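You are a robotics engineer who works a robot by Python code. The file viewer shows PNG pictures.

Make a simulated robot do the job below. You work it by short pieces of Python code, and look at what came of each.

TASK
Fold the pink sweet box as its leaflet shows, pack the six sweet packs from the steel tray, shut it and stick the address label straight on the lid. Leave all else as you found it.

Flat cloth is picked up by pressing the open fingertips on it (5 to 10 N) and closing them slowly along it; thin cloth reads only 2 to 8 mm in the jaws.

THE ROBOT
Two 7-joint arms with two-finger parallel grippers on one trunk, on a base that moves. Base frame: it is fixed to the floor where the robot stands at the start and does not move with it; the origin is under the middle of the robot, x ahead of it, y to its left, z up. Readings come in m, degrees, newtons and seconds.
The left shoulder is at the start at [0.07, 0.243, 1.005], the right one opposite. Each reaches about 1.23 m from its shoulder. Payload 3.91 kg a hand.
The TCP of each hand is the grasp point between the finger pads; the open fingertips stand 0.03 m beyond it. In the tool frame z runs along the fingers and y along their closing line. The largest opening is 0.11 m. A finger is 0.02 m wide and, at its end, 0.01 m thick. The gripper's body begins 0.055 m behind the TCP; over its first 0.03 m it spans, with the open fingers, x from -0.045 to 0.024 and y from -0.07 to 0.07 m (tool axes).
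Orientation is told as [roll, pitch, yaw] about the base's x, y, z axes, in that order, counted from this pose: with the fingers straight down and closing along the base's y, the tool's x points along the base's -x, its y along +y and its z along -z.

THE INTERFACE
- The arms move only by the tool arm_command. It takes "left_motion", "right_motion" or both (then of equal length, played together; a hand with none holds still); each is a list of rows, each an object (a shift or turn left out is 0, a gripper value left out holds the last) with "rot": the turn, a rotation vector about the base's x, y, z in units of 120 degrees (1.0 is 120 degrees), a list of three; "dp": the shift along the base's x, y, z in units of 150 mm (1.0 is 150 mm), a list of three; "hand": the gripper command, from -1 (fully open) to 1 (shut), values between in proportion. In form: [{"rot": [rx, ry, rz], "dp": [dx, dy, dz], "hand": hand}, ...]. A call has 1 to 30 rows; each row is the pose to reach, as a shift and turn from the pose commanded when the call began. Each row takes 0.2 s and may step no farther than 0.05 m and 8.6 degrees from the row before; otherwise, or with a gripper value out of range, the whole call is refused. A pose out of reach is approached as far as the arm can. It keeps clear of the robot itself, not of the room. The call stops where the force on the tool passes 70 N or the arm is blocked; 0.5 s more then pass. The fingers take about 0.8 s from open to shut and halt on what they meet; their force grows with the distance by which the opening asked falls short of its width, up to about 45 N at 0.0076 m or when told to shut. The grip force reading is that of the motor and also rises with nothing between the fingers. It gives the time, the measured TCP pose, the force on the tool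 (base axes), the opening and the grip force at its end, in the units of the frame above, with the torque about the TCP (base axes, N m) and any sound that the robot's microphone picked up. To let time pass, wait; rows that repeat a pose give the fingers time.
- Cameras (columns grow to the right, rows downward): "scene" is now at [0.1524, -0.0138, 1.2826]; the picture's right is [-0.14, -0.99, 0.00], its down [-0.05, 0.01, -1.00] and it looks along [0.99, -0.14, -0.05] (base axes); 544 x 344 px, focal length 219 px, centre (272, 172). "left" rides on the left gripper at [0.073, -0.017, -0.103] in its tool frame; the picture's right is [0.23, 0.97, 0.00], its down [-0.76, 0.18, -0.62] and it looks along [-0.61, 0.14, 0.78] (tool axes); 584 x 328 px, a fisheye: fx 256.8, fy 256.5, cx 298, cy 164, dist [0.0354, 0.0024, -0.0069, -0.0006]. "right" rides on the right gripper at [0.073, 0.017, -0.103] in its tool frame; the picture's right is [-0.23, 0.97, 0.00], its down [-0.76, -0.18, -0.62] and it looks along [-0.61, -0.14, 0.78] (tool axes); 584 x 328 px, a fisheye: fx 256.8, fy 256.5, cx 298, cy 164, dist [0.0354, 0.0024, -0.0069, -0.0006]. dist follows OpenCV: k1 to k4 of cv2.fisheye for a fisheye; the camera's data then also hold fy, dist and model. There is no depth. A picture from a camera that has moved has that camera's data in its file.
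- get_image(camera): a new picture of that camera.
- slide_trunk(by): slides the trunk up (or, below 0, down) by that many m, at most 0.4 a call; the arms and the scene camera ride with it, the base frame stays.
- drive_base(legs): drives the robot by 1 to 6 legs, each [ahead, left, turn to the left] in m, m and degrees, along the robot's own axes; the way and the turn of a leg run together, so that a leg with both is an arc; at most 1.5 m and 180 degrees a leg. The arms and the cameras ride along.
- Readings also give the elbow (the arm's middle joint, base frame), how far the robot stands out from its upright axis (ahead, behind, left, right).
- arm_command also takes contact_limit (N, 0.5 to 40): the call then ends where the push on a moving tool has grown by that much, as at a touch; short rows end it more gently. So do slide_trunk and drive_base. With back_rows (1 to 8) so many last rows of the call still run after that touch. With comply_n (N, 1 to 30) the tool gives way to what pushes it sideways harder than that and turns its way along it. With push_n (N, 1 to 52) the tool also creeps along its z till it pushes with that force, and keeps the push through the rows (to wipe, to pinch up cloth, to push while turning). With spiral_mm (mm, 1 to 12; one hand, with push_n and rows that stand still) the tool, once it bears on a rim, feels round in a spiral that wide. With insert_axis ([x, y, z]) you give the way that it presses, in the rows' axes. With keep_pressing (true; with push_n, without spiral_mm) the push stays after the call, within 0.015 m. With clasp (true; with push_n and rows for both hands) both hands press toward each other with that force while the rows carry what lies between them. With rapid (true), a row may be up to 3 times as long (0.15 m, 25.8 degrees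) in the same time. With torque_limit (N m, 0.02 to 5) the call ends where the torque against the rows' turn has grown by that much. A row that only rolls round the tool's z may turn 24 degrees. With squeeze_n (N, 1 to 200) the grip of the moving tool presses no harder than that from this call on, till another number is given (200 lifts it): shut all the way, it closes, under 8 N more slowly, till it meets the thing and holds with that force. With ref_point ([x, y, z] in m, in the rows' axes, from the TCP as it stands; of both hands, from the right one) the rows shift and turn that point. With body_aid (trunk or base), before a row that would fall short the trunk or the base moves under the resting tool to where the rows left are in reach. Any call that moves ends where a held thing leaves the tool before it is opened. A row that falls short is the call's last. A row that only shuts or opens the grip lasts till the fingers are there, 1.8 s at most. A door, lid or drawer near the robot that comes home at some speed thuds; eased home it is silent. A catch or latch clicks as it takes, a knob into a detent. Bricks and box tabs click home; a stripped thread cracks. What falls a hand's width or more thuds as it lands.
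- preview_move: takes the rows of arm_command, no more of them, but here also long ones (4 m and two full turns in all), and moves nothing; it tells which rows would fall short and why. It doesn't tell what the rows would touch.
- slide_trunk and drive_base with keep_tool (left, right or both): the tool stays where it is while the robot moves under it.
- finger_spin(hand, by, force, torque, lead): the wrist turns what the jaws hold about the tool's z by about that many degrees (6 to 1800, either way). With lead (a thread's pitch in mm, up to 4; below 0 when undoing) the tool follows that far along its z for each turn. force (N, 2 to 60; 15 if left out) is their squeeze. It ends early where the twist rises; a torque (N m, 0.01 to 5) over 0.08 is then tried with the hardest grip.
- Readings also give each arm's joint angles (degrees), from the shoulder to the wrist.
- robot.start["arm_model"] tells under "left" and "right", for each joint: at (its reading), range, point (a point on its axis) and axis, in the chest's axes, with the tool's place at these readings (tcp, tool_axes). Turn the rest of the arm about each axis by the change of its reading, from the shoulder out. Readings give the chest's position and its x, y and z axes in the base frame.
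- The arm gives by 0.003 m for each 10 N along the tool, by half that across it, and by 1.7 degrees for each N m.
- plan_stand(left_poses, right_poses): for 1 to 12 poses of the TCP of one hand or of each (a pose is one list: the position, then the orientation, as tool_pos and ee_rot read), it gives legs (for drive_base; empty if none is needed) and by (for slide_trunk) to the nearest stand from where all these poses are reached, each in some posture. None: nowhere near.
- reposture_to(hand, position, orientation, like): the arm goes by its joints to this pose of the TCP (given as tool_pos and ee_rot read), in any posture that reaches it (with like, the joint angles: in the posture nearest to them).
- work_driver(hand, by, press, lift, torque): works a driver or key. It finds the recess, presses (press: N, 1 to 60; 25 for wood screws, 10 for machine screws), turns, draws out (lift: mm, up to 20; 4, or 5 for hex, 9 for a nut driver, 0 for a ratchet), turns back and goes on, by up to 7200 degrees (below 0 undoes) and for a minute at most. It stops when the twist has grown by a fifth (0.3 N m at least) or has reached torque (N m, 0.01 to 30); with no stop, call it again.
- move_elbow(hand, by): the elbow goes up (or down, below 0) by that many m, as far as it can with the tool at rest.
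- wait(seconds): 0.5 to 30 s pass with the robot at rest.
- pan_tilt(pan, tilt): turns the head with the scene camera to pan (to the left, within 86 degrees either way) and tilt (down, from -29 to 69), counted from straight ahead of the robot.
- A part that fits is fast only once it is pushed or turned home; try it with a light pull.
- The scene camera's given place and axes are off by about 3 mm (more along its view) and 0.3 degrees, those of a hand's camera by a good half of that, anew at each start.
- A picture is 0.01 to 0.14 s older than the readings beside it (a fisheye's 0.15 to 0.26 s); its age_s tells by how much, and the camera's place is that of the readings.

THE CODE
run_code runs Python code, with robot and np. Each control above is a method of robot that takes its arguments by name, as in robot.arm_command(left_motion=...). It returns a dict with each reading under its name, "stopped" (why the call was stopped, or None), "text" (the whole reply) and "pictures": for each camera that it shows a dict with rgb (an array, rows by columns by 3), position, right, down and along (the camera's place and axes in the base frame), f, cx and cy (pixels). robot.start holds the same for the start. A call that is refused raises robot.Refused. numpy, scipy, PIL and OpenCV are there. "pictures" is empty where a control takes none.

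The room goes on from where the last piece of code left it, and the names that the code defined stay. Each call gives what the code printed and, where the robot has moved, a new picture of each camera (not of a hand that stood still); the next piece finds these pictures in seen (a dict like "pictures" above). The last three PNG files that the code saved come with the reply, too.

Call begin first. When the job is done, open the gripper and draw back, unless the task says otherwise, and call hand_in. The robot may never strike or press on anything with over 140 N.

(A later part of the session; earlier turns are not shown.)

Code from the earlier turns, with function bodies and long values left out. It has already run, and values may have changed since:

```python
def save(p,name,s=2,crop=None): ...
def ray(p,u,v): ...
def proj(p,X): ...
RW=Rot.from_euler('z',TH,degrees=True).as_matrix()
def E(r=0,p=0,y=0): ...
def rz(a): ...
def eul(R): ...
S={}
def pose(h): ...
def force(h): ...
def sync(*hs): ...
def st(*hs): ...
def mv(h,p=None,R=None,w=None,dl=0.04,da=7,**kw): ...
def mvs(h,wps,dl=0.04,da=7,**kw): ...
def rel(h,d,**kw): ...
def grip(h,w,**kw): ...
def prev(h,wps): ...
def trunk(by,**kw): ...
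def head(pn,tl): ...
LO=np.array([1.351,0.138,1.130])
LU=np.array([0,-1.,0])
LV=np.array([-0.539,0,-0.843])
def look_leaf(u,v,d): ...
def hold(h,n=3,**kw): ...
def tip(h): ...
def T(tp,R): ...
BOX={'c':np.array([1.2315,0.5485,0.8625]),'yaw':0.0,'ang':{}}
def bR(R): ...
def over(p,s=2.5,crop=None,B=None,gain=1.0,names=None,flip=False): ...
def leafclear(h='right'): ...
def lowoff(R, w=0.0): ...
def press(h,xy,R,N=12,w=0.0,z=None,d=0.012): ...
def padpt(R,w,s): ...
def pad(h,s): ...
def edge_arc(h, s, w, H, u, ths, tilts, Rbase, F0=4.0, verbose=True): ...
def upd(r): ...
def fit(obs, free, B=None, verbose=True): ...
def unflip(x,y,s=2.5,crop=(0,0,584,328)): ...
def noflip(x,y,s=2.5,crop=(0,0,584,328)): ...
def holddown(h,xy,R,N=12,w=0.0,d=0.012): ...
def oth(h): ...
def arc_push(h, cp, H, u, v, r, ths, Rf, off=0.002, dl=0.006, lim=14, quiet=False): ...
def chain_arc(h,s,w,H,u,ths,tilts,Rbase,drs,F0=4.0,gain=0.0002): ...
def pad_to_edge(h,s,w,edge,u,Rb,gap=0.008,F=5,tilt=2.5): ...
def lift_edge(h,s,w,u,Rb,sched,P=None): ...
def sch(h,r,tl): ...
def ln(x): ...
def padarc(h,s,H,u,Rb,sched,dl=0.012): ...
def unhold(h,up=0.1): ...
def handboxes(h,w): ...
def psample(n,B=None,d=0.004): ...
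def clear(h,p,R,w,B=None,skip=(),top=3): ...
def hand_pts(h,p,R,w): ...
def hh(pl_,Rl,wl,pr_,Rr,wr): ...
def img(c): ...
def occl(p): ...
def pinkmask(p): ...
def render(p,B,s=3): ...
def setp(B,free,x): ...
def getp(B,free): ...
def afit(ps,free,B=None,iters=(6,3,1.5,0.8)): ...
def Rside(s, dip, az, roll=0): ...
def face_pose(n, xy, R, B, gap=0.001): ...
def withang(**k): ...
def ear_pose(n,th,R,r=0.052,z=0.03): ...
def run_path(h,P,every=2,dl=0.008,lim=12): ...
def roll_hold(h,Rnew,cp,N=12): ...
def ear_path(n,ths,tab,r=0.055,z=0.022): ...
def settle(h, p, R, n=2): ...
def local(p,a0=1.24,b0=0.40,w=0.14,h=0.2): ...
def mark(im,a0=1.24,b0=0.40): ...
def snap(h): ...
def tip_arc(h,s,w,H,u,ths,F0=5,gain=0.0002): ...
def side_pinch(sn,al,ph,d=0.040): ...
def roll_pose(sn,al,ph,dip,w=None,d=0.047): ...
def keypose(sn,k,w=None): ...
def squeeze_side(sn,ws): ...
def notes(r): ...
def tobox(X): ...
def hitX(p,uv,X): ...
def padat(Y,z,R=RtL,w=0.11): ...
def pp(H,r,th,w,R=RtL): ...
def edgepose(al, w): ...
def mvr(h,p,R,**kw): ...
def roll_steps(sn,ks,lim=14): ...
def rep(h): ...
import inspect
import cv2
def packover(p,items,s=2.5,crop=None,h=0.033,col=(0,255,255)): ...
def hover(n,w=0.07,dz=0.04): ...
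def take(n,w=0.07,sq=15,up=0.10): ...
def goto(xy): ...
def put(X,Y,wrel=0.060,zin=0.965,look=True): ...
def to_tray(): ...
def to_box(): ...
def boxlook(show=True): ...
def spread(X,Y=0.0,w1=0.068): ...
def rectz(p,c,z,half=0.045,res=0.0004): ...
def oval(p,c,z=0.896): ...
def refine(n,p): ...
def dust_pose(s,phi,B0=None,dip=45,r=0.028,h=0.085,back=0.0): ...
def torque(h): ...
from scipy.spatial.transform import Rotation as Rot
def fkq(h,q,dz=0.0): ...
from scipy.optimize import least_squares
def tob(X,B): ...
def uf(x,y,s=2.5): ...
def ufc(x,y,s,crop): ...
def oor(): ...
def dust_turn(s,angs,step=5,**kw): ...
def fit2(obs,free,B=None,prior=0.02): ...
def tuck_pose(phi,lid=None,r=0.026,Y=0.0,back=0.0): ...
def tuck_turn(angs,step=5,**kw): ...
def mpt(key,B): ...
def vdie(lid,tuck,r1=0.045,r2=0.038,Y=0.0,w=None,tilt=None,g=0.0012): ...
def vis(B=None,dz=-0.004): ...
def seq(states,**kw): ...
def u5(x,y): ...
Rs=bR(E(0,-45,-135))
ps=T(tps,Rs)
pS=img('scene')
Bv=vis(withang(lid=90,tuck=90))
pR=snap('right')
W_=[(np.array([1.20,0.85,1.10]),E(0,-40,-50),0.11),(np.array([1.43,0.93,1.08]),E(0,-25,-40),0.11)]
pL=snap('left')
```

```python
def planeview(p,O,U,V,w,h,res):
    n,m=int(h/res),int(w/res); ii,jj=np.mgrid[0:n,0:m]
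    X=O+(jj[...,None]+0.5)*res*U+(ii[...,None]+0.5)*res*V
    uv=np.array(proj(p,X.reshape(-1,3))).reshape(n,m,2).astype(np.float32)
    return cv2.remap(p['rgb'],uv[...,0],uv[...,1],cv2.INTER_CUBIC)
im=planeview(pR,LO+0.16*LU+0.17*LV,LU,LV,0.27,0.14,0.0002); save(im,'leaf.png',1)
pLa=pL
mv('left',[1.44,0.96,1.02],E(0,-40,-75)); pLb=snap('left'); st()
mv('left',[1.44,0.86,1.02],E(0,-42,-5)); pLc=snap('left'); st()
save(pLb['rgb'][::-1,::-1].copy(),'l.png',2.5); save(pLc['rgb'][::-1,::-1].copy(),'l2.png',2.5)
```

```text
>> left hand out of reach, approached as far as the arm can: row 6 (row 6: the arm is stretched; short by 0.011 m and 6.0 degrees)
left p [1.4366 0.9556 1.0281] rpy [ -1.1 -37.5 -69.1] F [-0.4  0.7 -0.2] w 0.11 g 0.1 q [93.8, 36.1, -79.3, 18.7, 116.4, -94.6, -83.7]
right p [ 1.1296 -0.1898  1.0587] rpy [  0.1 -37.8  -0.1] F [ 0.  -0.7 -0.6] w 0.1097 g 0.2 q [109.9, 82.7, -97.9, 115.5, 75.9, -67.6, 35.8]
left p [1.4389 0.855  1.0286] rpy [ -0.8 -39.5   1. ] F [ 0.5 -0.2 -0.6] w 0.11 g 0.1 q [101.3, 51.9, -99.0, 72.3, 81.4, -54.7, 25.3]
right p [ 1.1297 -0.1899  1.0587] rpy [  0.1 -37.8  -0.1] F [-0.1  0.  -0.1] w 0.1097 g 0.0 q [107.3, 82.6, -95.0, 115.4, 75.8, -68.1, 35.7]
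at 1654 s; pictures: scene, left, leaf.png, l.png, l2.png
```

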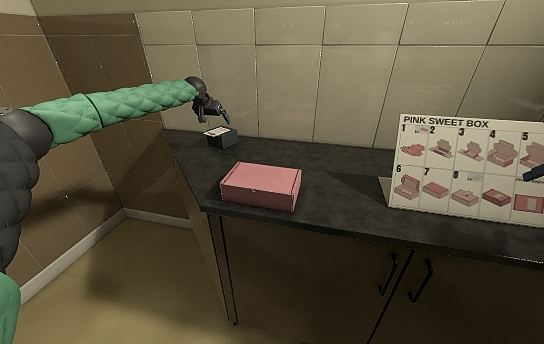

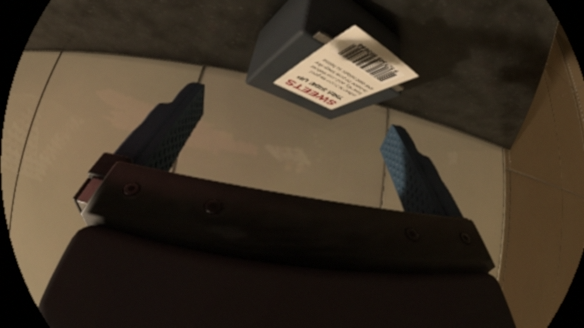

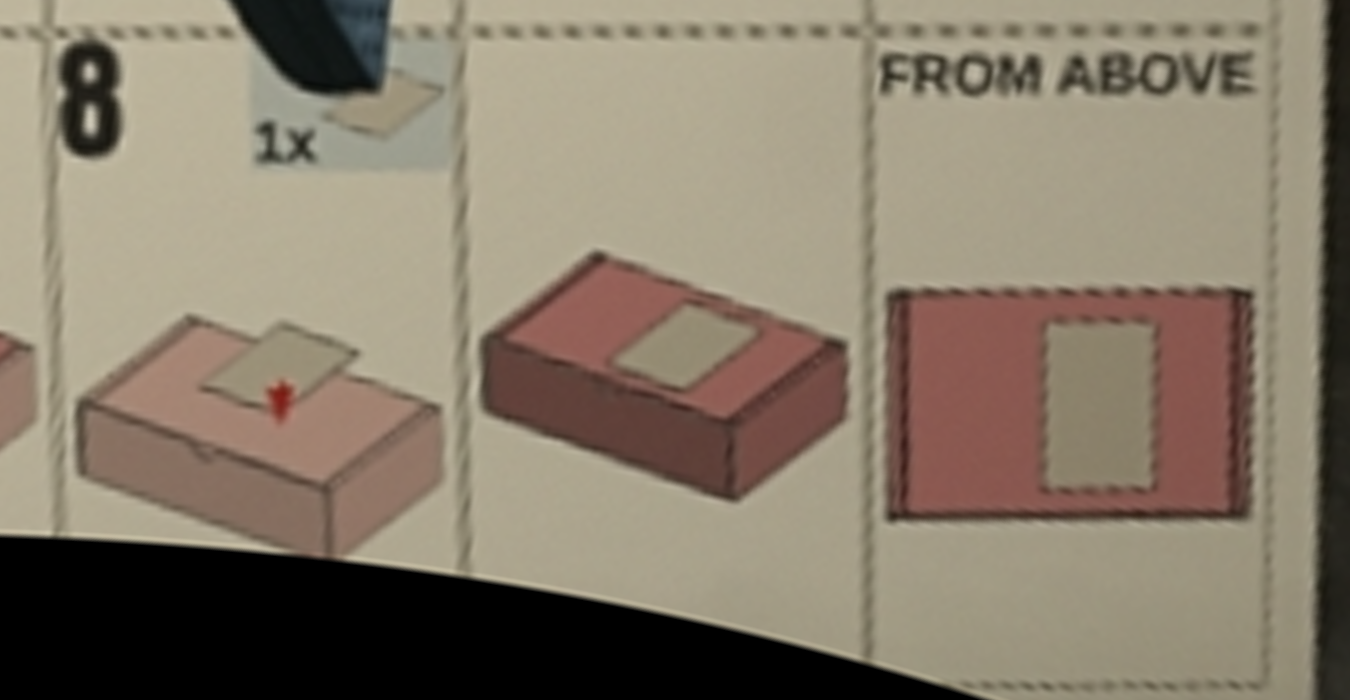

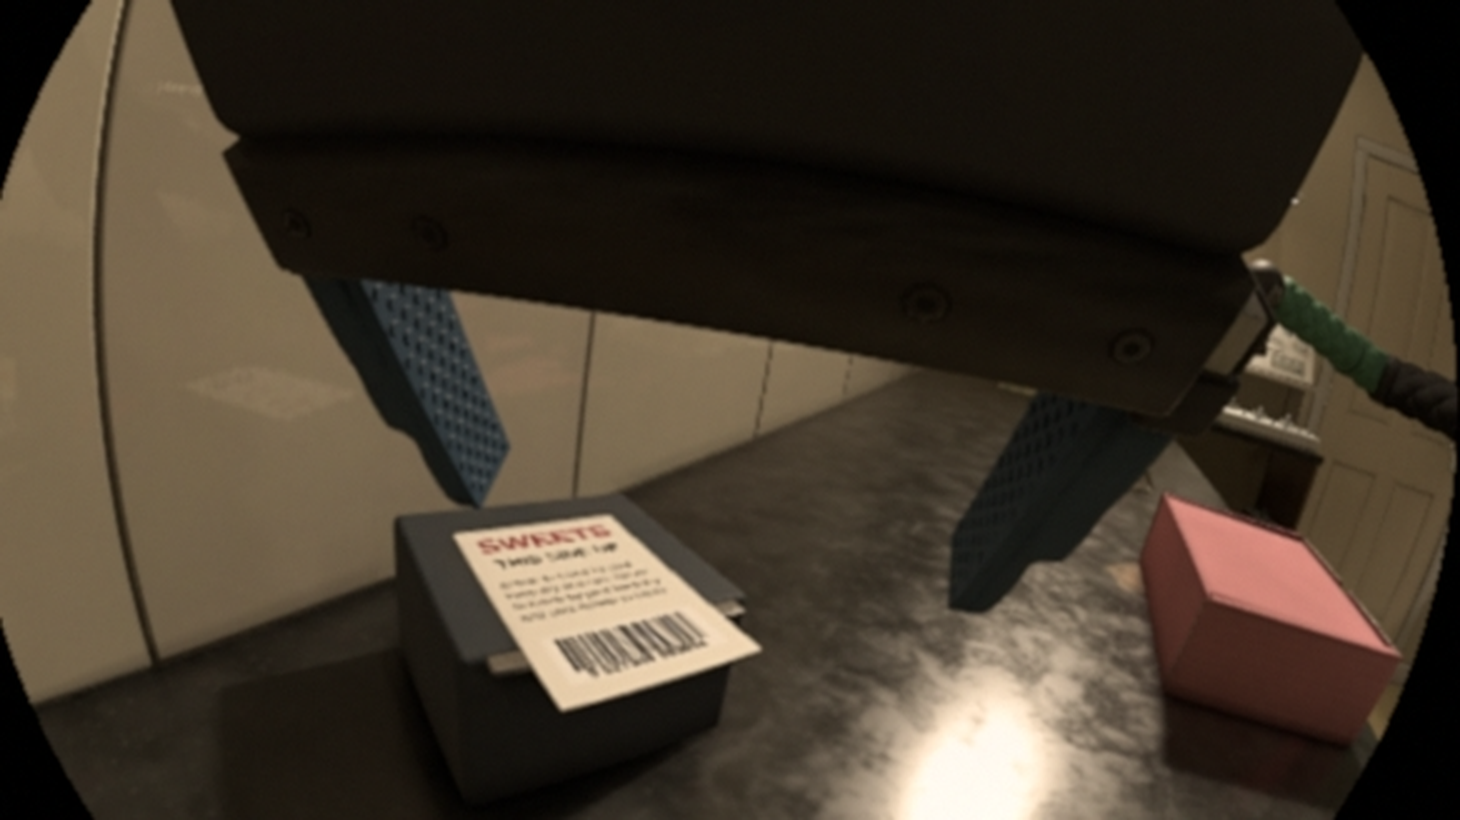

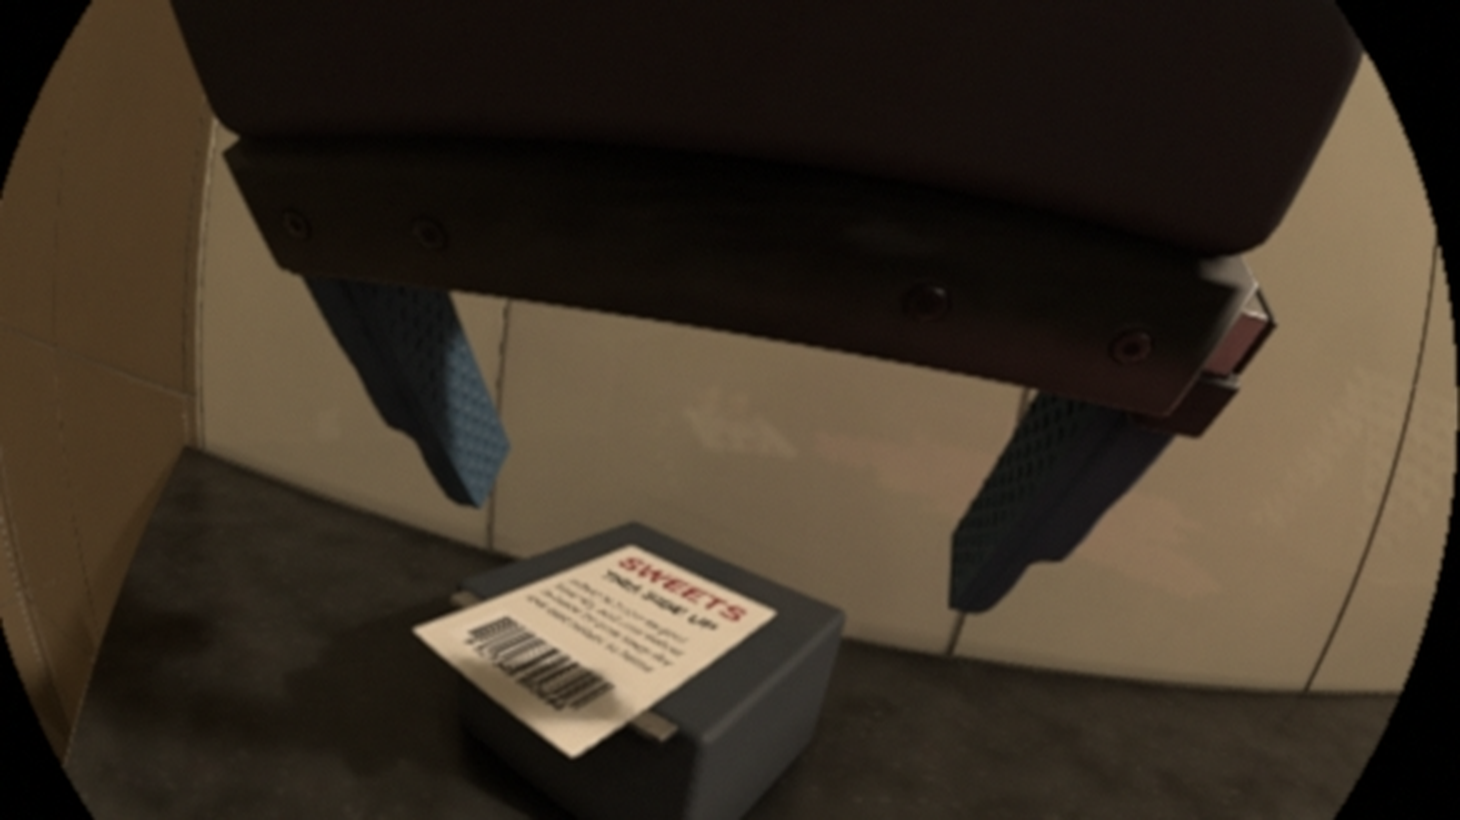

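```python
def tri2(ob):
    r=least_squares(lambda X: np.concatenate([np.array(proj(p,X)).ravel()-uf(*xy) for p,xy in ob]),np.array([1.5,0.88,0.95]))
    return r.x,np.abs(r.fun).max()
PTS={'TL':((588,536),(454,534),(629,545)),'TR':((737,540),(611,514),(777,612)),'BR':((770,725),(761,649),(573,758)),'BL':((568,724),(561,711),(413,631)),
 'dBL':((555,511),(396,519),(637,521)),'dBR':((768,515),(622,494),(845,612)),'dFR':((803,660),(744,599),(700,740)),'dFL':((530,658),(463,660),(463,584)),
 'lipL':((544,678),(493,673),(451,599)),'lipR':((788,679),(744,612),(662,738))}
LP={}
for k,v in PTS.items():
    LP[k],e=tri2(list(zip((pLa,pLb,pLc),v))); print(k,LP[k],round(e,1))
u_=(LP['TL']+LP['TR']-LP['BL']-LP['BR'])/2; v_=(LP['TL']+LP['BL']-LP['TR']-LP['BR'])/2
print('len',np.linalg.norm(u_),u_,'az',np.degrees(np.arctan2(u_[1],u_[0])),'wid',np.linalg.norm(v_),v_,np.degrees(np.arctan2(v_[1],v_[0]))-90)
LE=(LP['BL']+LP['BR'])/2; uu=u_/np.linalg.norm(u_)
for k in LP: print(k,round((LP[k]-LE)@uu,4),round(LP[k][2]-LE[2],4))
```

```text
TL [1.5787 0.9063 0.9308] 0.6
TR [1.5487 0.8339 0.9306] 0.7
BR [1.4423 0.8796 0.9296] 0.8
BL [1.4728 0.9516 0.9295] 0.9
dBL [1.6137 0.9137 0.9261] 0.9
dBR [1.5641 0.805  0.9283] 0.6
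dFR [1.4659 0.8482 0.9276] 1.4
dFL [1.5129 0.9554 0.9273] 0.8
lipL [1.5004 0.9531 0.9278] 0.6
lipR [1.4605 0.8592 0.9287] 1.2
len 0.11545966654948435 [ 0.1061 -0.0455  0.0012] az -23.19367766692731 wid 0.0782739682655612 [0.0302 0.0722 0.    ] -22.729891661516135
TL 0.115 0.0012
TR 0.1159 0.0011
BR 0.0002 0.0
BL -0.0002 -0.0
dBL 0.1442 -0.0034
dBR 0.1415 -0.0012
dFR 0.0341 -0.0019
dFL 0.0351 -0.0023
lipL 0.0246 -0.0017
lipR 0.0248 -0.0009
at 1654 s; pictures: none, as the robot has not moved
```

```python
pr_,Rr_=pose('right'); pRt=img('right')
for xy in((277,402),(1138,265),(188,278),(1190,152)):
    d=np.array(ray(pRt,*uf(*xy))).ravel(); dt=Rr_.T@d; o=Rr_.T@(pRt['position']-pr_)
    print(xy,'on x=0.024:',o+dt*(0.024-o[0])/dt[0])
def Rlab(az,dip,side=1):
    z=rz(az)@np.array([np.cos(np.radians(dip)),0,-np.sin(np.radians(dip))]); x=side*(rz(az)@np.array([0,1.,0]))
    return np.stack([x,np.cross(z,x),z],1)
def ikq(h,p,R,q0,ez=None,dz=0.0):
    def res(q):
        pp_,RR,pts,_=fkq(h,q,dz); r=[*(pp_-p)*100,*Rot.from_matrix(RR@R.T).as_rotvec()*30,*(q-q0)*0.0003]
        if ez is not None: r.append((pts[3][2]-ez)*20)
        return r
    r=least_squares(res,np.array(q0,float)); return r.x,fkq(h,r.x,dz)[2][3]
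Rg=Rlab(-23,3); pg=T(LE+uu*0.018,Rg)
for dz in (0,-0.15,-0.3):
    for de in (0,-0.15,-0.3):
        q,el=ikq('left',pg,Rg,np.array([100,60,-90,60,130,-40,-60.]),ez=1.085+dz+de,dz=dz); print(dz,de,q.round(0),el)
```

```text
(277, 402) on x=0.024: [ 0.024   0.0558 -0.0579]
(1138, 265) on x=0.024: [ 0.024  -0.0552 -0.0576]
(188, 278) on x=0.024: [ 0.024   0.0563 -0.0763]
(1190, 152) on x=0.024: [ 0.024  -0.0545 -0.0765]
0 0 [  90.   57. -109.   66.   51.   21.  -45.] [0.7932 1.0235 1.085 ]
0 -0.15 [  58.   54.  -53.   66.  142.  -18. -163.] [0.7715 1.0095 0.935 ]
0 -0.3 [  43.   32.   -0.   66.   83.  -43. -143.] [0.8123 0.8717 0.785 ]
-0.15 0 [  88.   60.  -87.   69.  163.  -14. -165.] [0.7732 1.0378 0.935 ]
-0.15 -0.15 [  59.   50.  -33.   69.  100.  -30. -129.] [0.7962 0.9905 0.785 ]
-0.15 -0.3 [  53.   22.   16.   69.   61.  -60. -135.] [0.8899 0.8013 0.6772]
-0.3 0 [  85.   56.  -64.   67.  114.  -27. -124.] [0.797  1.0207 0.785 ]
-0.3 -0.15 [  64.   34.   -5.   67.   70.  -55. -122.] [0.8892 0.8921 0.635 ]
-0.3 -0.3 [  64.   24.   11.   68.   57.  -64. -127.] [0.9255 0.8188 0.6137]
at 1654 s; pictures: none, as the robot has not moved
```

```python
sync('left'); sync('right')
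W_=[(np.array([1.02,-0.20,1.15]),E(0,-35,0),0.11),(np.array([0.98,-0.20,1.30]),E(0,-45,0),0.11)]; prev('right',W_); mvs('right',W_)
W_=[(np.array([1.37,0.90,1.08]),E(0,-42,-20),0.04),(np.array([1.34,0.96,1.08]),Rlab(-23,45,-1),0.04)]; prev('left',W_); mvs('left',W_); st()
if not oor():
    trunk(-0.22,keep_tool='left'); sync('left'); sync('right'); st()
    print(RW.T@np.array(S['left_elbow']),RW.T@np.array(S['right_elbow']))
    AZ=-23.0
    Rg=Rlab(AZ,2,-1); ug=rz(AZ)@np.array([1.,0,0]); LE0=LE.copy()
    W_=[(T(LE0-0.07*ug+[0,0,0.08],Rlab(AZ,20,-1)),Rlab(AZ,20,-1),0.025),(T(LE0-0.04*ug+[0,0,0.03],Rg),Rg,0.025),(T(LE0-0.02*ug,Rg),Rg,0.025),(T(LE0+0.02*ug,Rg),Rg,0.025)]
    prev('left',W_)
```

```text
every row is in reach
every row is in reach
left p [1.3357 0.9613 1.0796] rpy [-45.    0.2  66.8] F [-1.   0.1  0. ] w 0.0397 g 0.1 q [101.8, 66.7, -93.8, 77.6, 103.9, -53.6, 74.9]
right p [ 0.9816 -0.2008  1.3027] rpy [ -0.2 -45.4   0.1] F [ 0.3  0.3 -0.1] w 0.1097 g 0.1 q [114.5, 87.7, -71.2, 120.0, 88.0, -88.4, 32.0]
chest [0.5215, 0.1118, 0.8814] 
left p [1.3371 0.9598 1.0807] rpy [-45.    0.2  66.7] F [-0.1  0.2  1.1] w 0.0397 g 0.0 q [115.1, 59.0, -90.7, 65.7, 105.4, -70.4, 74.6]
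right p [ 0.982  -0.2007  1.0837] rpy [ -0.2 -45.4   0.1] F [0.8 0.2 0.5] w 0.1097 g 0.1 q [112.8, 87.6, -69.6, 119.9, 87.9, -88.5, 32.1]
[0.749  1.0366 1.0128] [ 0.5188 -0.4349  0.9133]
every row is in reach
at 1664 s; pictures: scene, right, left
```

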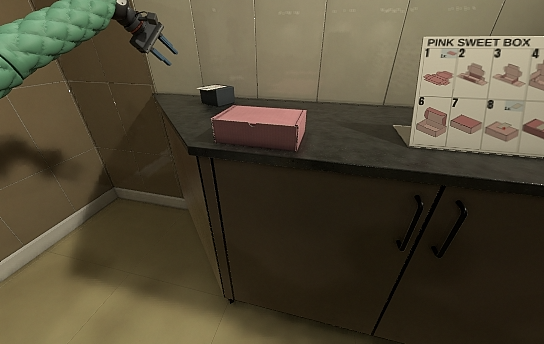

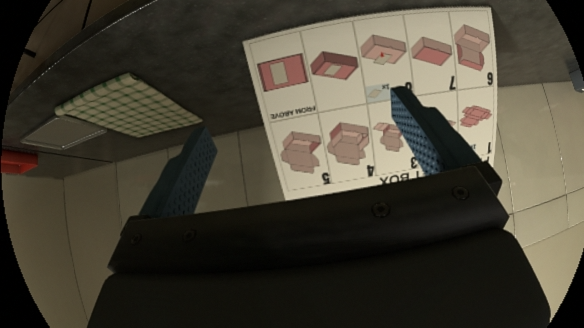

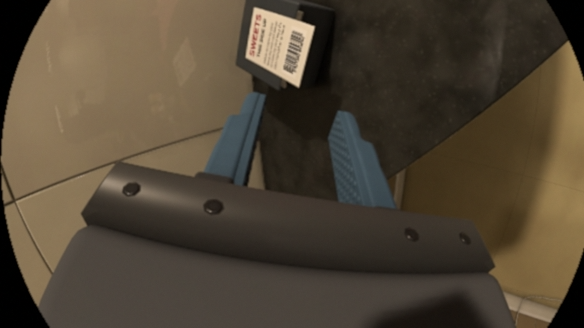

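```python
upd(robot.move_elbow(hand='left',by=-0.22)); sync('left'); st(); print(RW.T@np.array(S['left_elbow']))
mvs('left',W_[:1]); st(); print(RW.T@np.array(S['left_elbow']))
prev('left',W_[1:])
if not oor() and S['left_joint angles'][5]<-25:
    mvs('left',W_[1:2],dl=0.02,da=5); settle('left',W_[1][0],Rg); st(); print(RW.T@np.array(S['left_elbow']))
pL=snap('left')
def labover(p,C,s=2.5,col=(0,255,0),im=None):
    if im is None: im=cv2.resize(p['rgb'],None,fx=s,fy=s,interpolation=cv2.INTER_CUBIC).copy()
    for i in range(len(C)):
        pts=np.array(proj(p,np.array([C[i]+(C[(i+1)%len(C)]-C[i])*t for t in np.linspace(0,1,10)]))).reshape(-1,2)
        cv2.polylines(im,[np.round((pts+0.5)*s-0.5).astype(np.int32)],False,col,1)
    return im
LC=[LP[k] for k in('TL','TR','BR','BL')]
save(np.rot90(labover(pL,LC),-1).copy(),'l.png',1)
```

```text
left p [1.336  0.9606 1.0785] rpy [-45.    0.3  66.9] F [-0.4 -0.2 -0.4] w 0.0397 g 0.1 q [78.7, 31.1, 3.1, 65.8, 40.4, -109.1, 63.0]
right p [ 0.9793 -0.2011  1.0836] rpy [ -0.2 -45.4   0.1] F [-1.2  0.7  0.4] w 0.1097 g 0.0 q [117.2, 87.6, -73.9, 119.9, 88.1, -88.5, 32.1]
[0.9304 0.871  0.8272]
left p [1.366  0.9543 1.0213] rpy [-70.   -0.2  67. ] F [ 0.8 -0.5  0.2] w 0.0249 g 0.1 q [65.8, 26.0, 15.9, 74.9, 46.4, -88.3, 58.8]
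right p [ 0.9814 -0.2019  1.0839] rpy [ -0.2 -45.4   0.1] F [ 0.4 -0.3 -0.7] w 0.1097 g 0.0 q [117.2, 87.6, -73.9, 119.9, 88.1, -88.5, 32.1]
[0.9198 0.8353 0.7177]
every row is in reach
left p [1.3922 0.9419 0.9616] rpy [-88.   -0.   67.2] F [ 0.5 -0.7  0.5] w 0.0249 g 0.0 q [58.1, 19.4, 24.1, 77.0, 53.4, -72.4, 49.0]
right p [ 0.9813 -0.2022  1.084 ] rpy [ -0.1 -45.3   0.1] F [-0.5 -0.4 -0.6] w 0.1097 g 0.0 q [117.3, 87.6, -73.8, 119.9, 88.1, -88.5, 32.1]
[0.9173 0.7813 0.6421]
at 1674 s; pictures: scene, left, l.png
```

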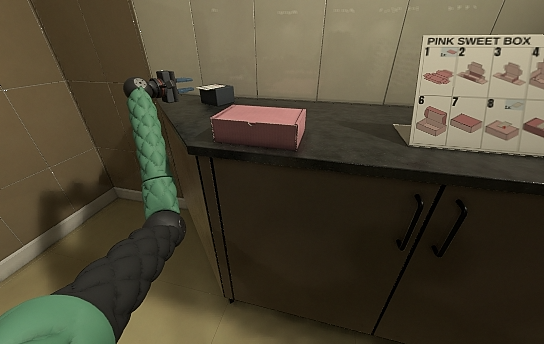

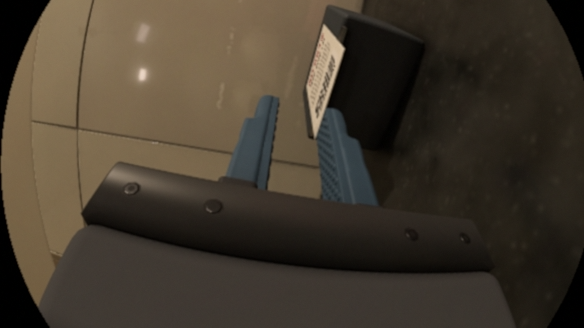

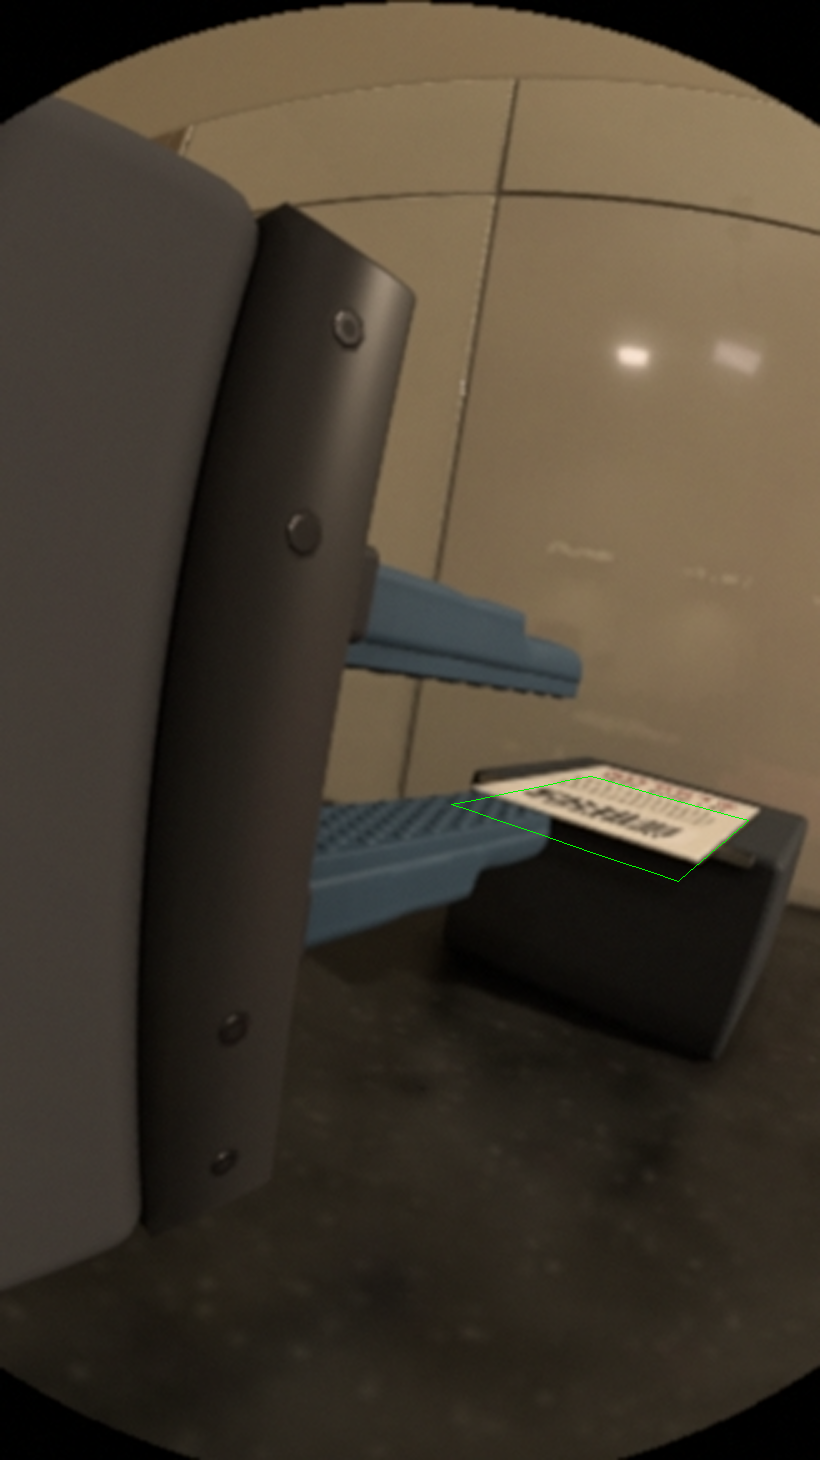

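```python
def armclear(h='left'):
    _,_,pts,_=fkq(h,S[h+'_joint angles']); out=[]
    for A,Bb in((pts[1],pts[3]),(pts[3],pts[5])):
        ds=[]
        for t in np.linspace(0,1,30):
            X=A+(Bb-A)*t
            dh=max(1.04-X[0],(X[1]-X[0]+0.305)/np.sqrt(2)); dv=X[2]-0.861
            ds.append(np.hypot(max(dh,0),max(dv,0)))
        out.append(round(min(ds),3))
    return out
print(armclear())
upd(robot.move_elbow(hand='left',by=0.17)); sync('left'); settle('left',W_[1][0],Rg); st(); print(RW.T@np.array(S['left_elbow']),armclear())
pL=snap('left'); pl_,Rl_=pose('left'); w=S['left_width']
im=labover(pL,LC,s=5)
for s_ in(1,-1):
    im=labover(pL,[pl_+Rl_@np.array(v) for v in((0.01,s_*w/2,0.03),(-0.01,s_*w/2,0.03),(-0.01,s_*w/2,-0.02),(0.01,s_*w/2,-0.02))],s=5,col=(255,255,0),im=im)
save(np.rot90(im[0:900,1100:2200],-1).copy(),'l.png',1)
print(Rl_.T@(pL['position']-pl_), pL.get('age_s'))
```

```text
[np.float64(0.127), np.float64(0.095)]
>> the left forearm leant on something, up to 8 N
>> the left forearm leant on something, up to 8 N
>> the left forearm leant on something, up to 13 N
>> the left forearm leant on something, up to 9 N
>> the left forearm leant on something, up to 9 N
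>> the left forearm leant on something, up to 7 N
>> the left forearm leant on something, up to 8 N
left p [1.3921 0.9436 0.9598] rpy [-88.1   0.   67.1] F [0.1 0.3 0. ] w 0.0249 g 0.1 q [64.2, 9.5, 38.4, 76.7, 40.6, -81.5, 40.0]
right p [ 0.9799 -0.2014  1.0833] rpy [ -0.1 -45.2   0.2] F [ 0.5 -0.3  0.1] w 0.1097 g 0.1 q [117.1, 87.7, -73.9, 120.0, 88.0, -88.4, 32.1]
[0.9581 0.7014 0.678 ] [np.float64(0.084), np.float64(0.043)]
>> the left forearm leant on something, up to 7 N
[ 0.0733 -0.0171 -0.103 ] 0.184
at 1679 s; pictures: scene, l.png
```

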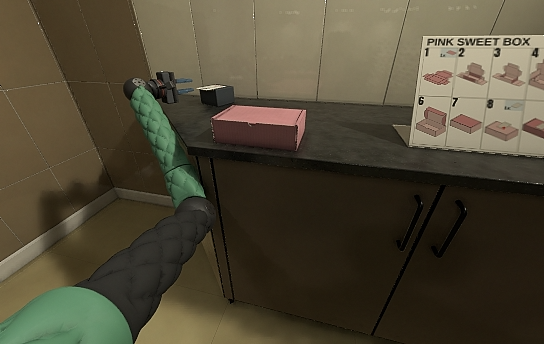

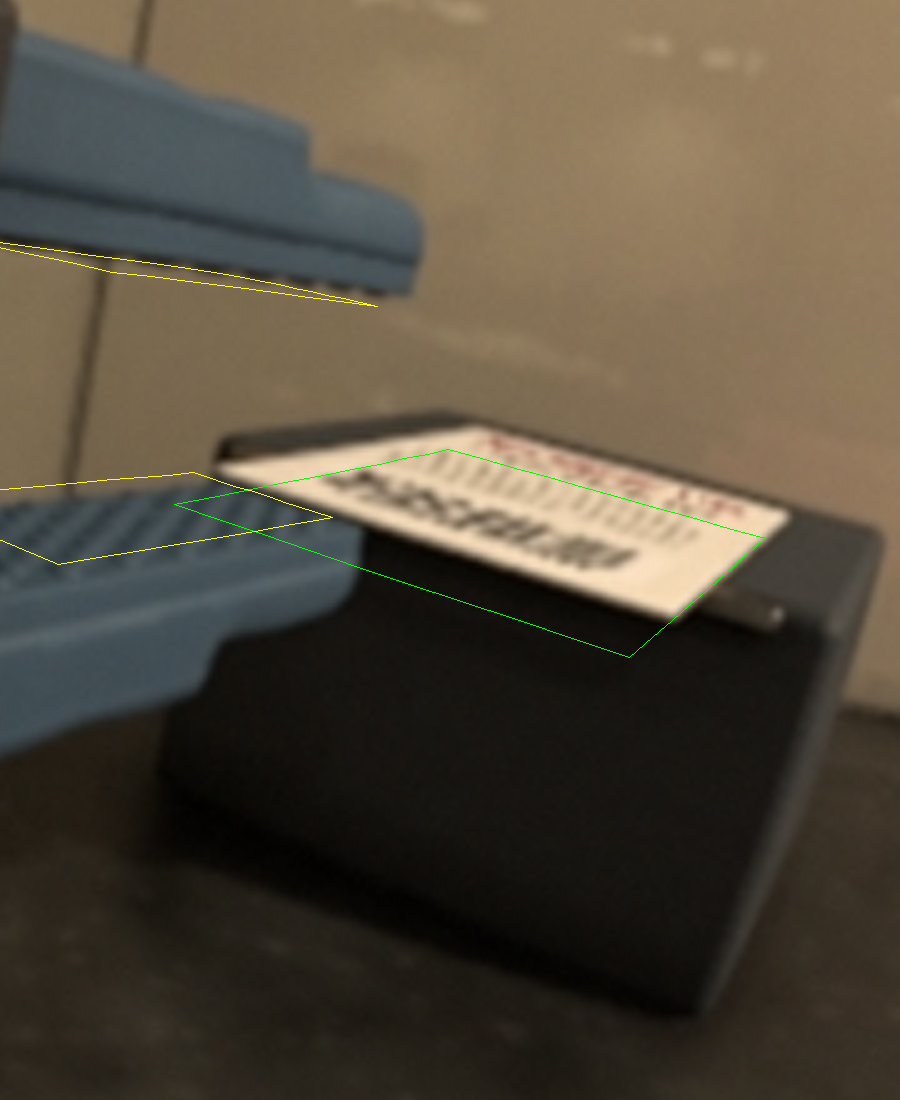

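```python
rel('left',[-0.05,0.05,0.04],dl=0.015); hold('left',2); st(); print(RW.T@np.array(S['left_elbow']),armclear(),'leant' in S['text'])
rel('left',[-0.04,0.0,0.08],dl=0.02); hold('left',2); st(); print(RW.T@np.array(S['left_elbow']),armclear(),'leant' in S['text'])
pl_,Rl_=pose('left')
for ez in (0.70,0.80,0.90):
    q,el=ikq('left',pl_,Rl_,np.array([85,60,-60,75,110,-40,55.]),ez=ez); print(q.round(1),el)
```

```text
>> the left forearm leant on something, up to 7 N
left p [1.3413 0.9945 0.9986] rpy [-88.1   0.   67.1] F [-0.2 -0.5 -0.2] w 0.0249 g 0.1 q [65.9, 13.4, 40.0, 78.8, 41.9, -87.4, 42.0]
right p [ 0.98   -0.2014  1.0833] rpy [ -0.1 -45.2   0.1] F [-0.1 -1.  -0.2] w 0.1097 g 0.1 q [117.1, 87.8, -73.9, 120.1, 88.0, -88.3, 32.1]
[0.9544 0.7368 0.6973] [np.float64(0.086), np.float64(0.072)] False
left p [1.3014 0.9938 1.0797] rpy [-88.1   0.   67.1] F [-0.7  0.3  0.6] w 0.0249 g 0.0 q [70.0, 15.1, 37.7, 82.3, 40.9, -92.2, 48.1]
right p [ 0.98   -0.2014  1.0833] rpy [ -0.1 -45.2   0.1] F [ 0.1 -0.3  0.4] w 0.1097 g 0.1 q [117.1, 87.8, -73.9, 120.1, 88.0, -88.3, 32.1]
[0.9636 0.7507 0.7372] [np.float64(0.078), np.float64(0.073)] False
[ 58.2  40.9   7.   81.   71.5 -66.2  64.6] [0.8312 0.9476 0.7   ]
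[ 64.4  63.  -26.7  81.   97.  -42.1  67.6] [0.7156 1.0645 0.8   ]
[ 91.1  72.4 -68.8  81.  119.9 -28.1  59.5] [0.6625 1.0951 0.9   ]
at 1684 s; pictures: scene, left
```

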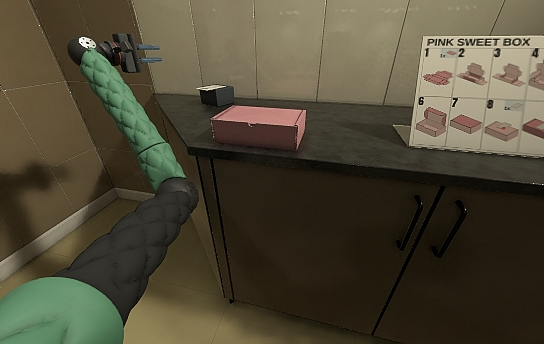

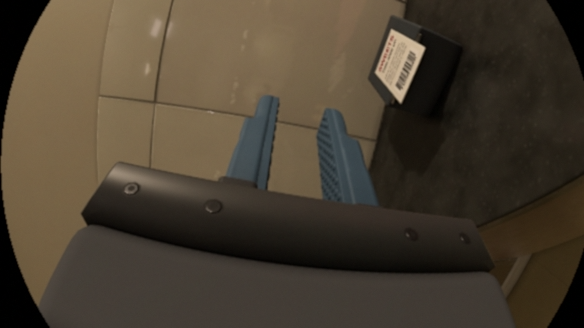

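```python
qa=np.array(S['left_joint angles']); qb=np.array([64.4,63,-26.7,81,97,-42.1,67.6])
def armclear_q(q,h='left'):
    _,_,pts,_=fkq(h,q); out=[]
    for A,Bb in((pts[1],pts[3]),(pts[3],pts[5])):
        X=A+(Bb-A)*np.linspace(0,1,30)[:,None]
        dh=np.maximum(1.04-X[:,0],(X[:,1]-X[:,0]+0.305)/np.sqrt(2)); dv=X[:,2]-0.861
        out.append(round(float(np.hypot(np.maximum(dh,0),np.maximum(dv,0)).min()),3))
    return out
for t in np.linspace(0,1,6):
    q=qa+(qb-qa)*t; pp_,RR,pts,_=fkq('left',q); print(round(t,1),pp_,eul(RR).round(0),pts[3],armclear_q(q))
r=robot.reposture_to(hand='left',position=list(S['left_tool_pos']),orientation=list(S['left_ee_rot']),like=[float(v) for v in qb]); upd(r); print(r['text'][:200] if r.get('stopped') else '', 'leant' in r['text'])
sync('left'); st(); print(RW.T@np.array(S['left_elbow']),armclear())
```

```text
0.0 [1.2897 0.9953 1.0862] [-89.  -0.  67.] [0.9621 0.7531 0.734 ] [0.078, 0.073]
0.2 [1.277  0.9912 1.1588] [-93.  -7.  69.] [0.9314 0.8302 0.7397] [0.144, 0.144]
0.4 [1.2755 0.9723 1.1933] [-94. -11.  68.] [0.8903 0.901  0.749 ] [0.223, 0.21]
0.6 [1.2839 0.9568 1.1882] [-93. -11.  66.] [0.84   0.9643 0.7621] [0.303, 0.255]
0.8 [1.2958 0.9602 1.1479] [-91.  -7.  65.] [0.7815 1.0191 0.7791] [0.359, 0.283]
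1.0 [1.3012 0.9931 1.0804] [-88.  -0.  67.] [0.7158 1.0644 0.8001] [0.41, 0.283]
 False
left p [1.3018 0.993  1.0798] rpy [-88.1   0.1  67.2] F [-0.   1.1 -0.3] w 0.0249 g 0.0 q [-21.8, 132.7, -0.5, 82.0, 69.3, 32.5, 150.8]
right p [ 0.9804 -0.2008  1.0833] rpy [ -0.2 -45.2   0.1] F [ 0.  -0.4 -0.4] w 0.1097 g 0.1 q [114.8, 87.6, -71.8, 119.9, 87.9, -88.3, 32.0]
[0.6403 0.9854 1.2117] [np.float64(0.52), np.float64(0.296)]
at 1694 s; pictures: scene
```

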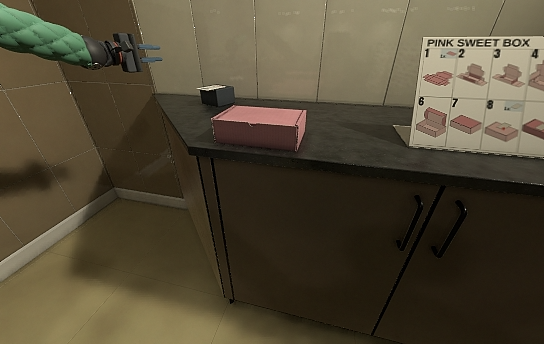

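```python
prev('left',W_[1:])
mvs('left',[(T(LE0-0.07*ug+[0,0,0.06],Rg),Rg,0.025),W_[1]],dl=0.02); settle('left',W_[1][0],Rg); st(); print(RW.T@np.array(S['left_elbow']),armclear())
pL1=snap('left'); pl_,Rl_=pose('left'); w=S['left_width']
def fingover(p,im,s=5):
    pl_,Rl_=pose('left'); w=S['left_width']
    for s_ in(1,-1):
        im=labover(p,[pl_+Rl_@np.array(v) for v in((0.01,s_*w/2,0.03),(-0.01,s_*w/2,0.03),(-0.01,s_*w/2,-0.02),(0.01,s_*w/2,-0.02))],s=s,col=(255,255,0),im=im)
    return im
im=fingover(pL1,labover(pL1,LC,s=5))
save(np.rot90(im[0:900,1100:2200],-1).copy(),'l.png',1)
prev('left',W_[2:])
```

```text
every row is in reach
left p [1.3935 0.9431 0.9601] rpy [-87.9   0.1  66.5] F [-0.2 -0.2  0. ] w 0.0249 g 0.0 q [-41.2, 132.5, 13.6, 76.4, 78.7, 31.4, 137.6]
right p [ 0.9803 -0.2009  1.0832] rpy [ -0.2 -45.2   0.1] F [-0.3  0.5 -0.5] w 0.1097 g 0.0 q [114.9, 87.6, -71.7, 119.9, 88.0, -88.4, 32.0]
[0.742  0.9838 1.1383] [np.float64(0.427), np.float64(0.14)]
every row is in reach
at 1700 s; pictures: scene, left, l.png
```

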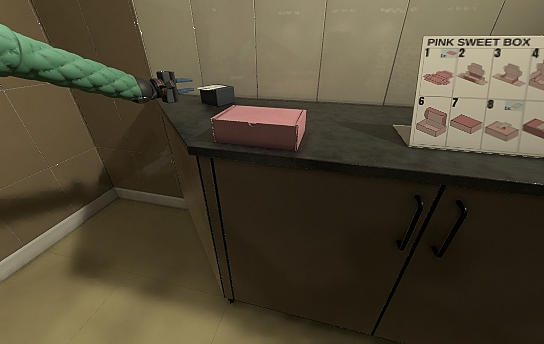

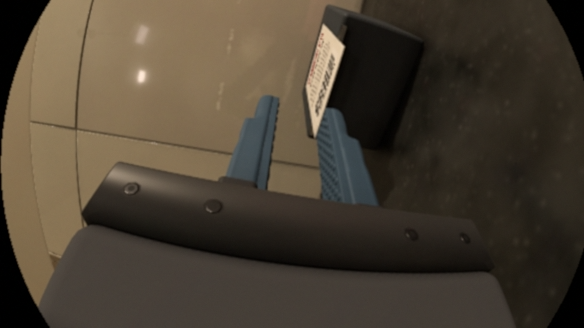

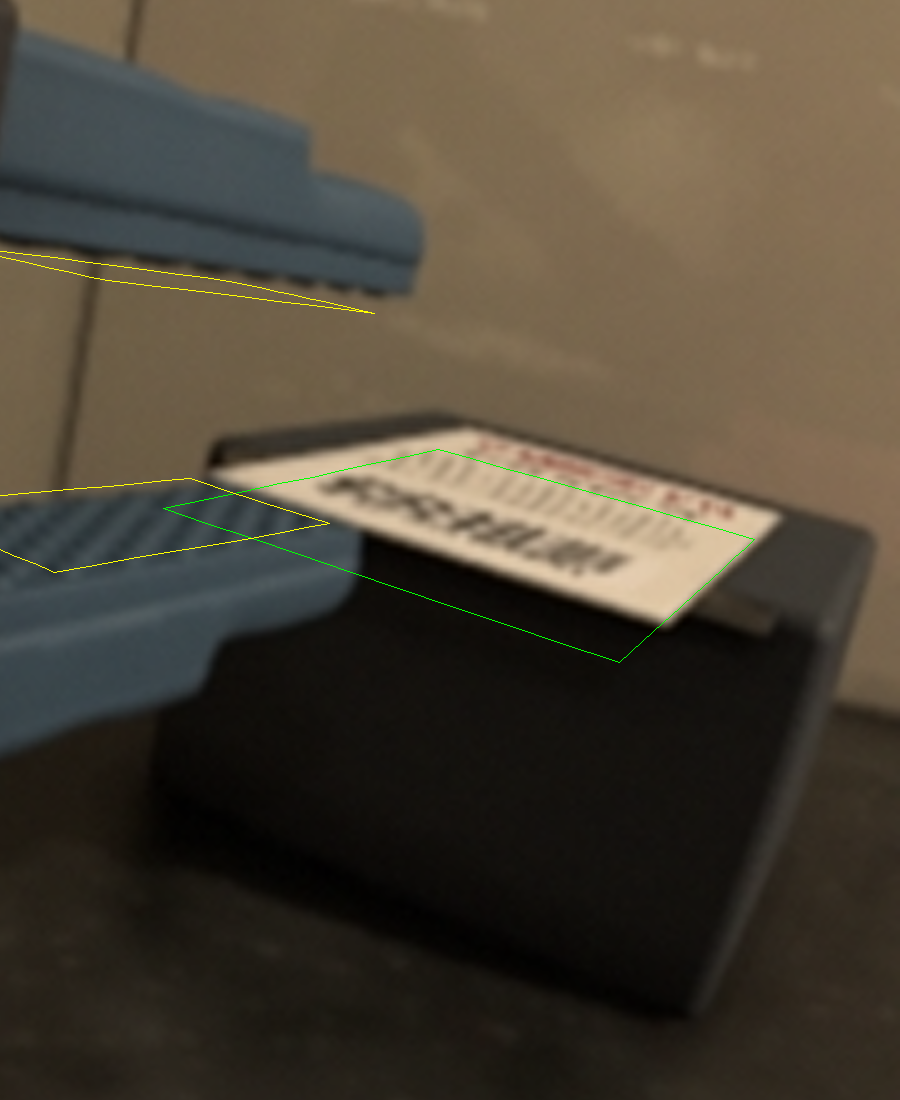

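```python
LE0=LE+[0,0,0.004]
pq=T(LE0-0.008*ug,Rg)
mv('left',pq,Rg,0.022,dl=0.005,contact_limit=3); print(S['stopped']); settle('left',pq,Rg); st(); print(armclear(),tip('left'))
pL2=snap('left')
im=fingover(pL2,labover(pL2,[c+[0,0,0.004] for c in LC],s=5))
save(np.rot90(im[0:900,1100:2200],-1).copy(),'l.png',1)
head(28,12); pS=img('scene'); save(pS,'s.png',8,crop=(210,120,330,200))
```

```text
None
left p [1.4233 0.9304 0.9355] rpy [-87.8   0.1  66.5] F [-0.2  0.2 -0.6] w 0.0221 g 0.1 q [-46.7, 134.3, 16.8, 72.8, 80.5, 31.9, 136.4]
right p [ 0.9804 -0.201   1.083 ] rpy [ -0.2 -45.2   0.1] F [ 0.5  0.6 -1. ] w 0.1097 g 0.2 q [114.9, 87.7, -71.7, 119.9, 88.0, -88.4, 32.0]
[np.float64(0.398), np.float64(0.103)] [1.4508 0.9185 0.9343]
at 1708 s; pictures: scene, left, l.png, s.png
```

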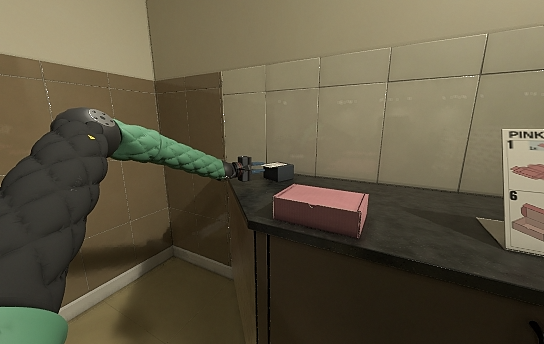

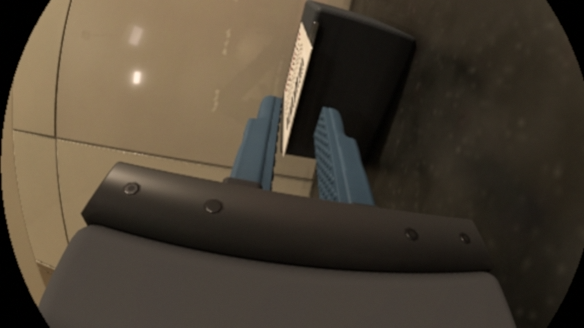

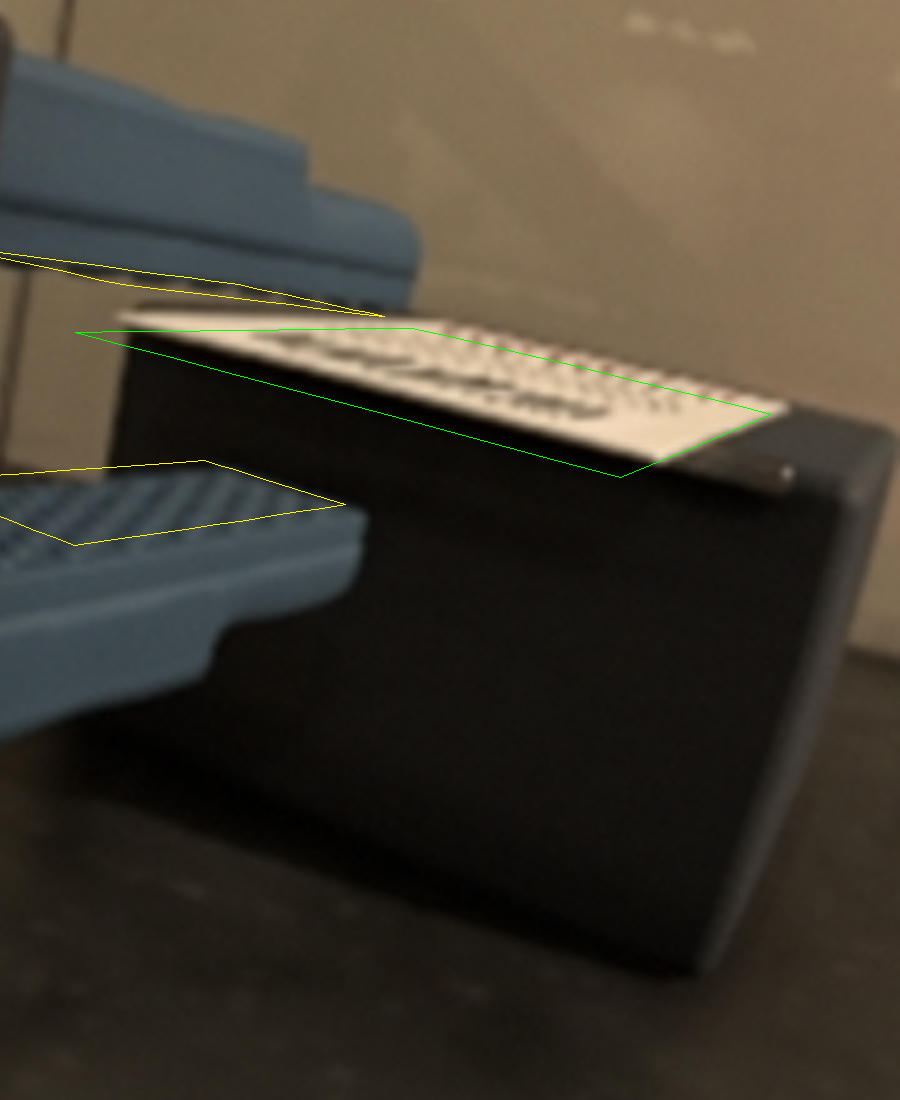

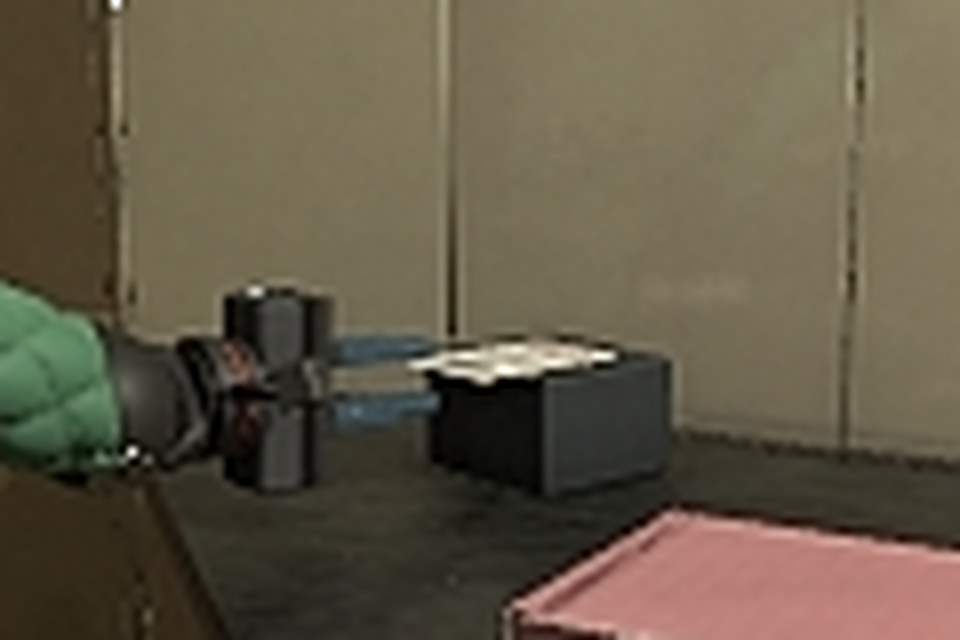

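```python
LE0=LE+[0,0,0.006]
Rg=Rlab(AZ,1,-1)
pq=T(LE0+0.016*ug,Rg)
mv('left',T(LE0-0.006*ug,Rg),Rg); hold('left',2)
mv('left',pq,Rg,dl=0.003,contact_limit=2.5); print(S['stopped']); settle('left',pq,Rg); grip('left',0.010); hold('left',2); st(); print(armclear(),tip('left'))
pL2=snap('left')
im=cv2.resize(pL2['rgb'],None,fx=7,fy=7,interpolation=cv2.INTER_CUBIC)
save(np.rot90(im[0:1330,1680:2700],-1).copy(),'l.png',1)
```

```text
None
left p [1.444  0.9209 0.9378] rpy [-88.7  -0.2  66.6] F [0.5 0.4 0.3] w 0.0099 g 0.0 q [-49.3, 135.7, 18.6, 70.0, 81.4, 32.3, 136.5]
right p [ 0.9803 -0.2011  1.0831] rpy [ -0.2 -45.2   0.1] F [0.1 0.3 0. ] w 0.1097 g 0.0 q [114.9, 87.7, -71.7, 119.9, 88.0, -88.4, 32.0]
[np.float64(0.384), np.float64(0.093)] [1.4715 0.909  0.9371]
at 1716 s; pictures: scene, left, l.png
```

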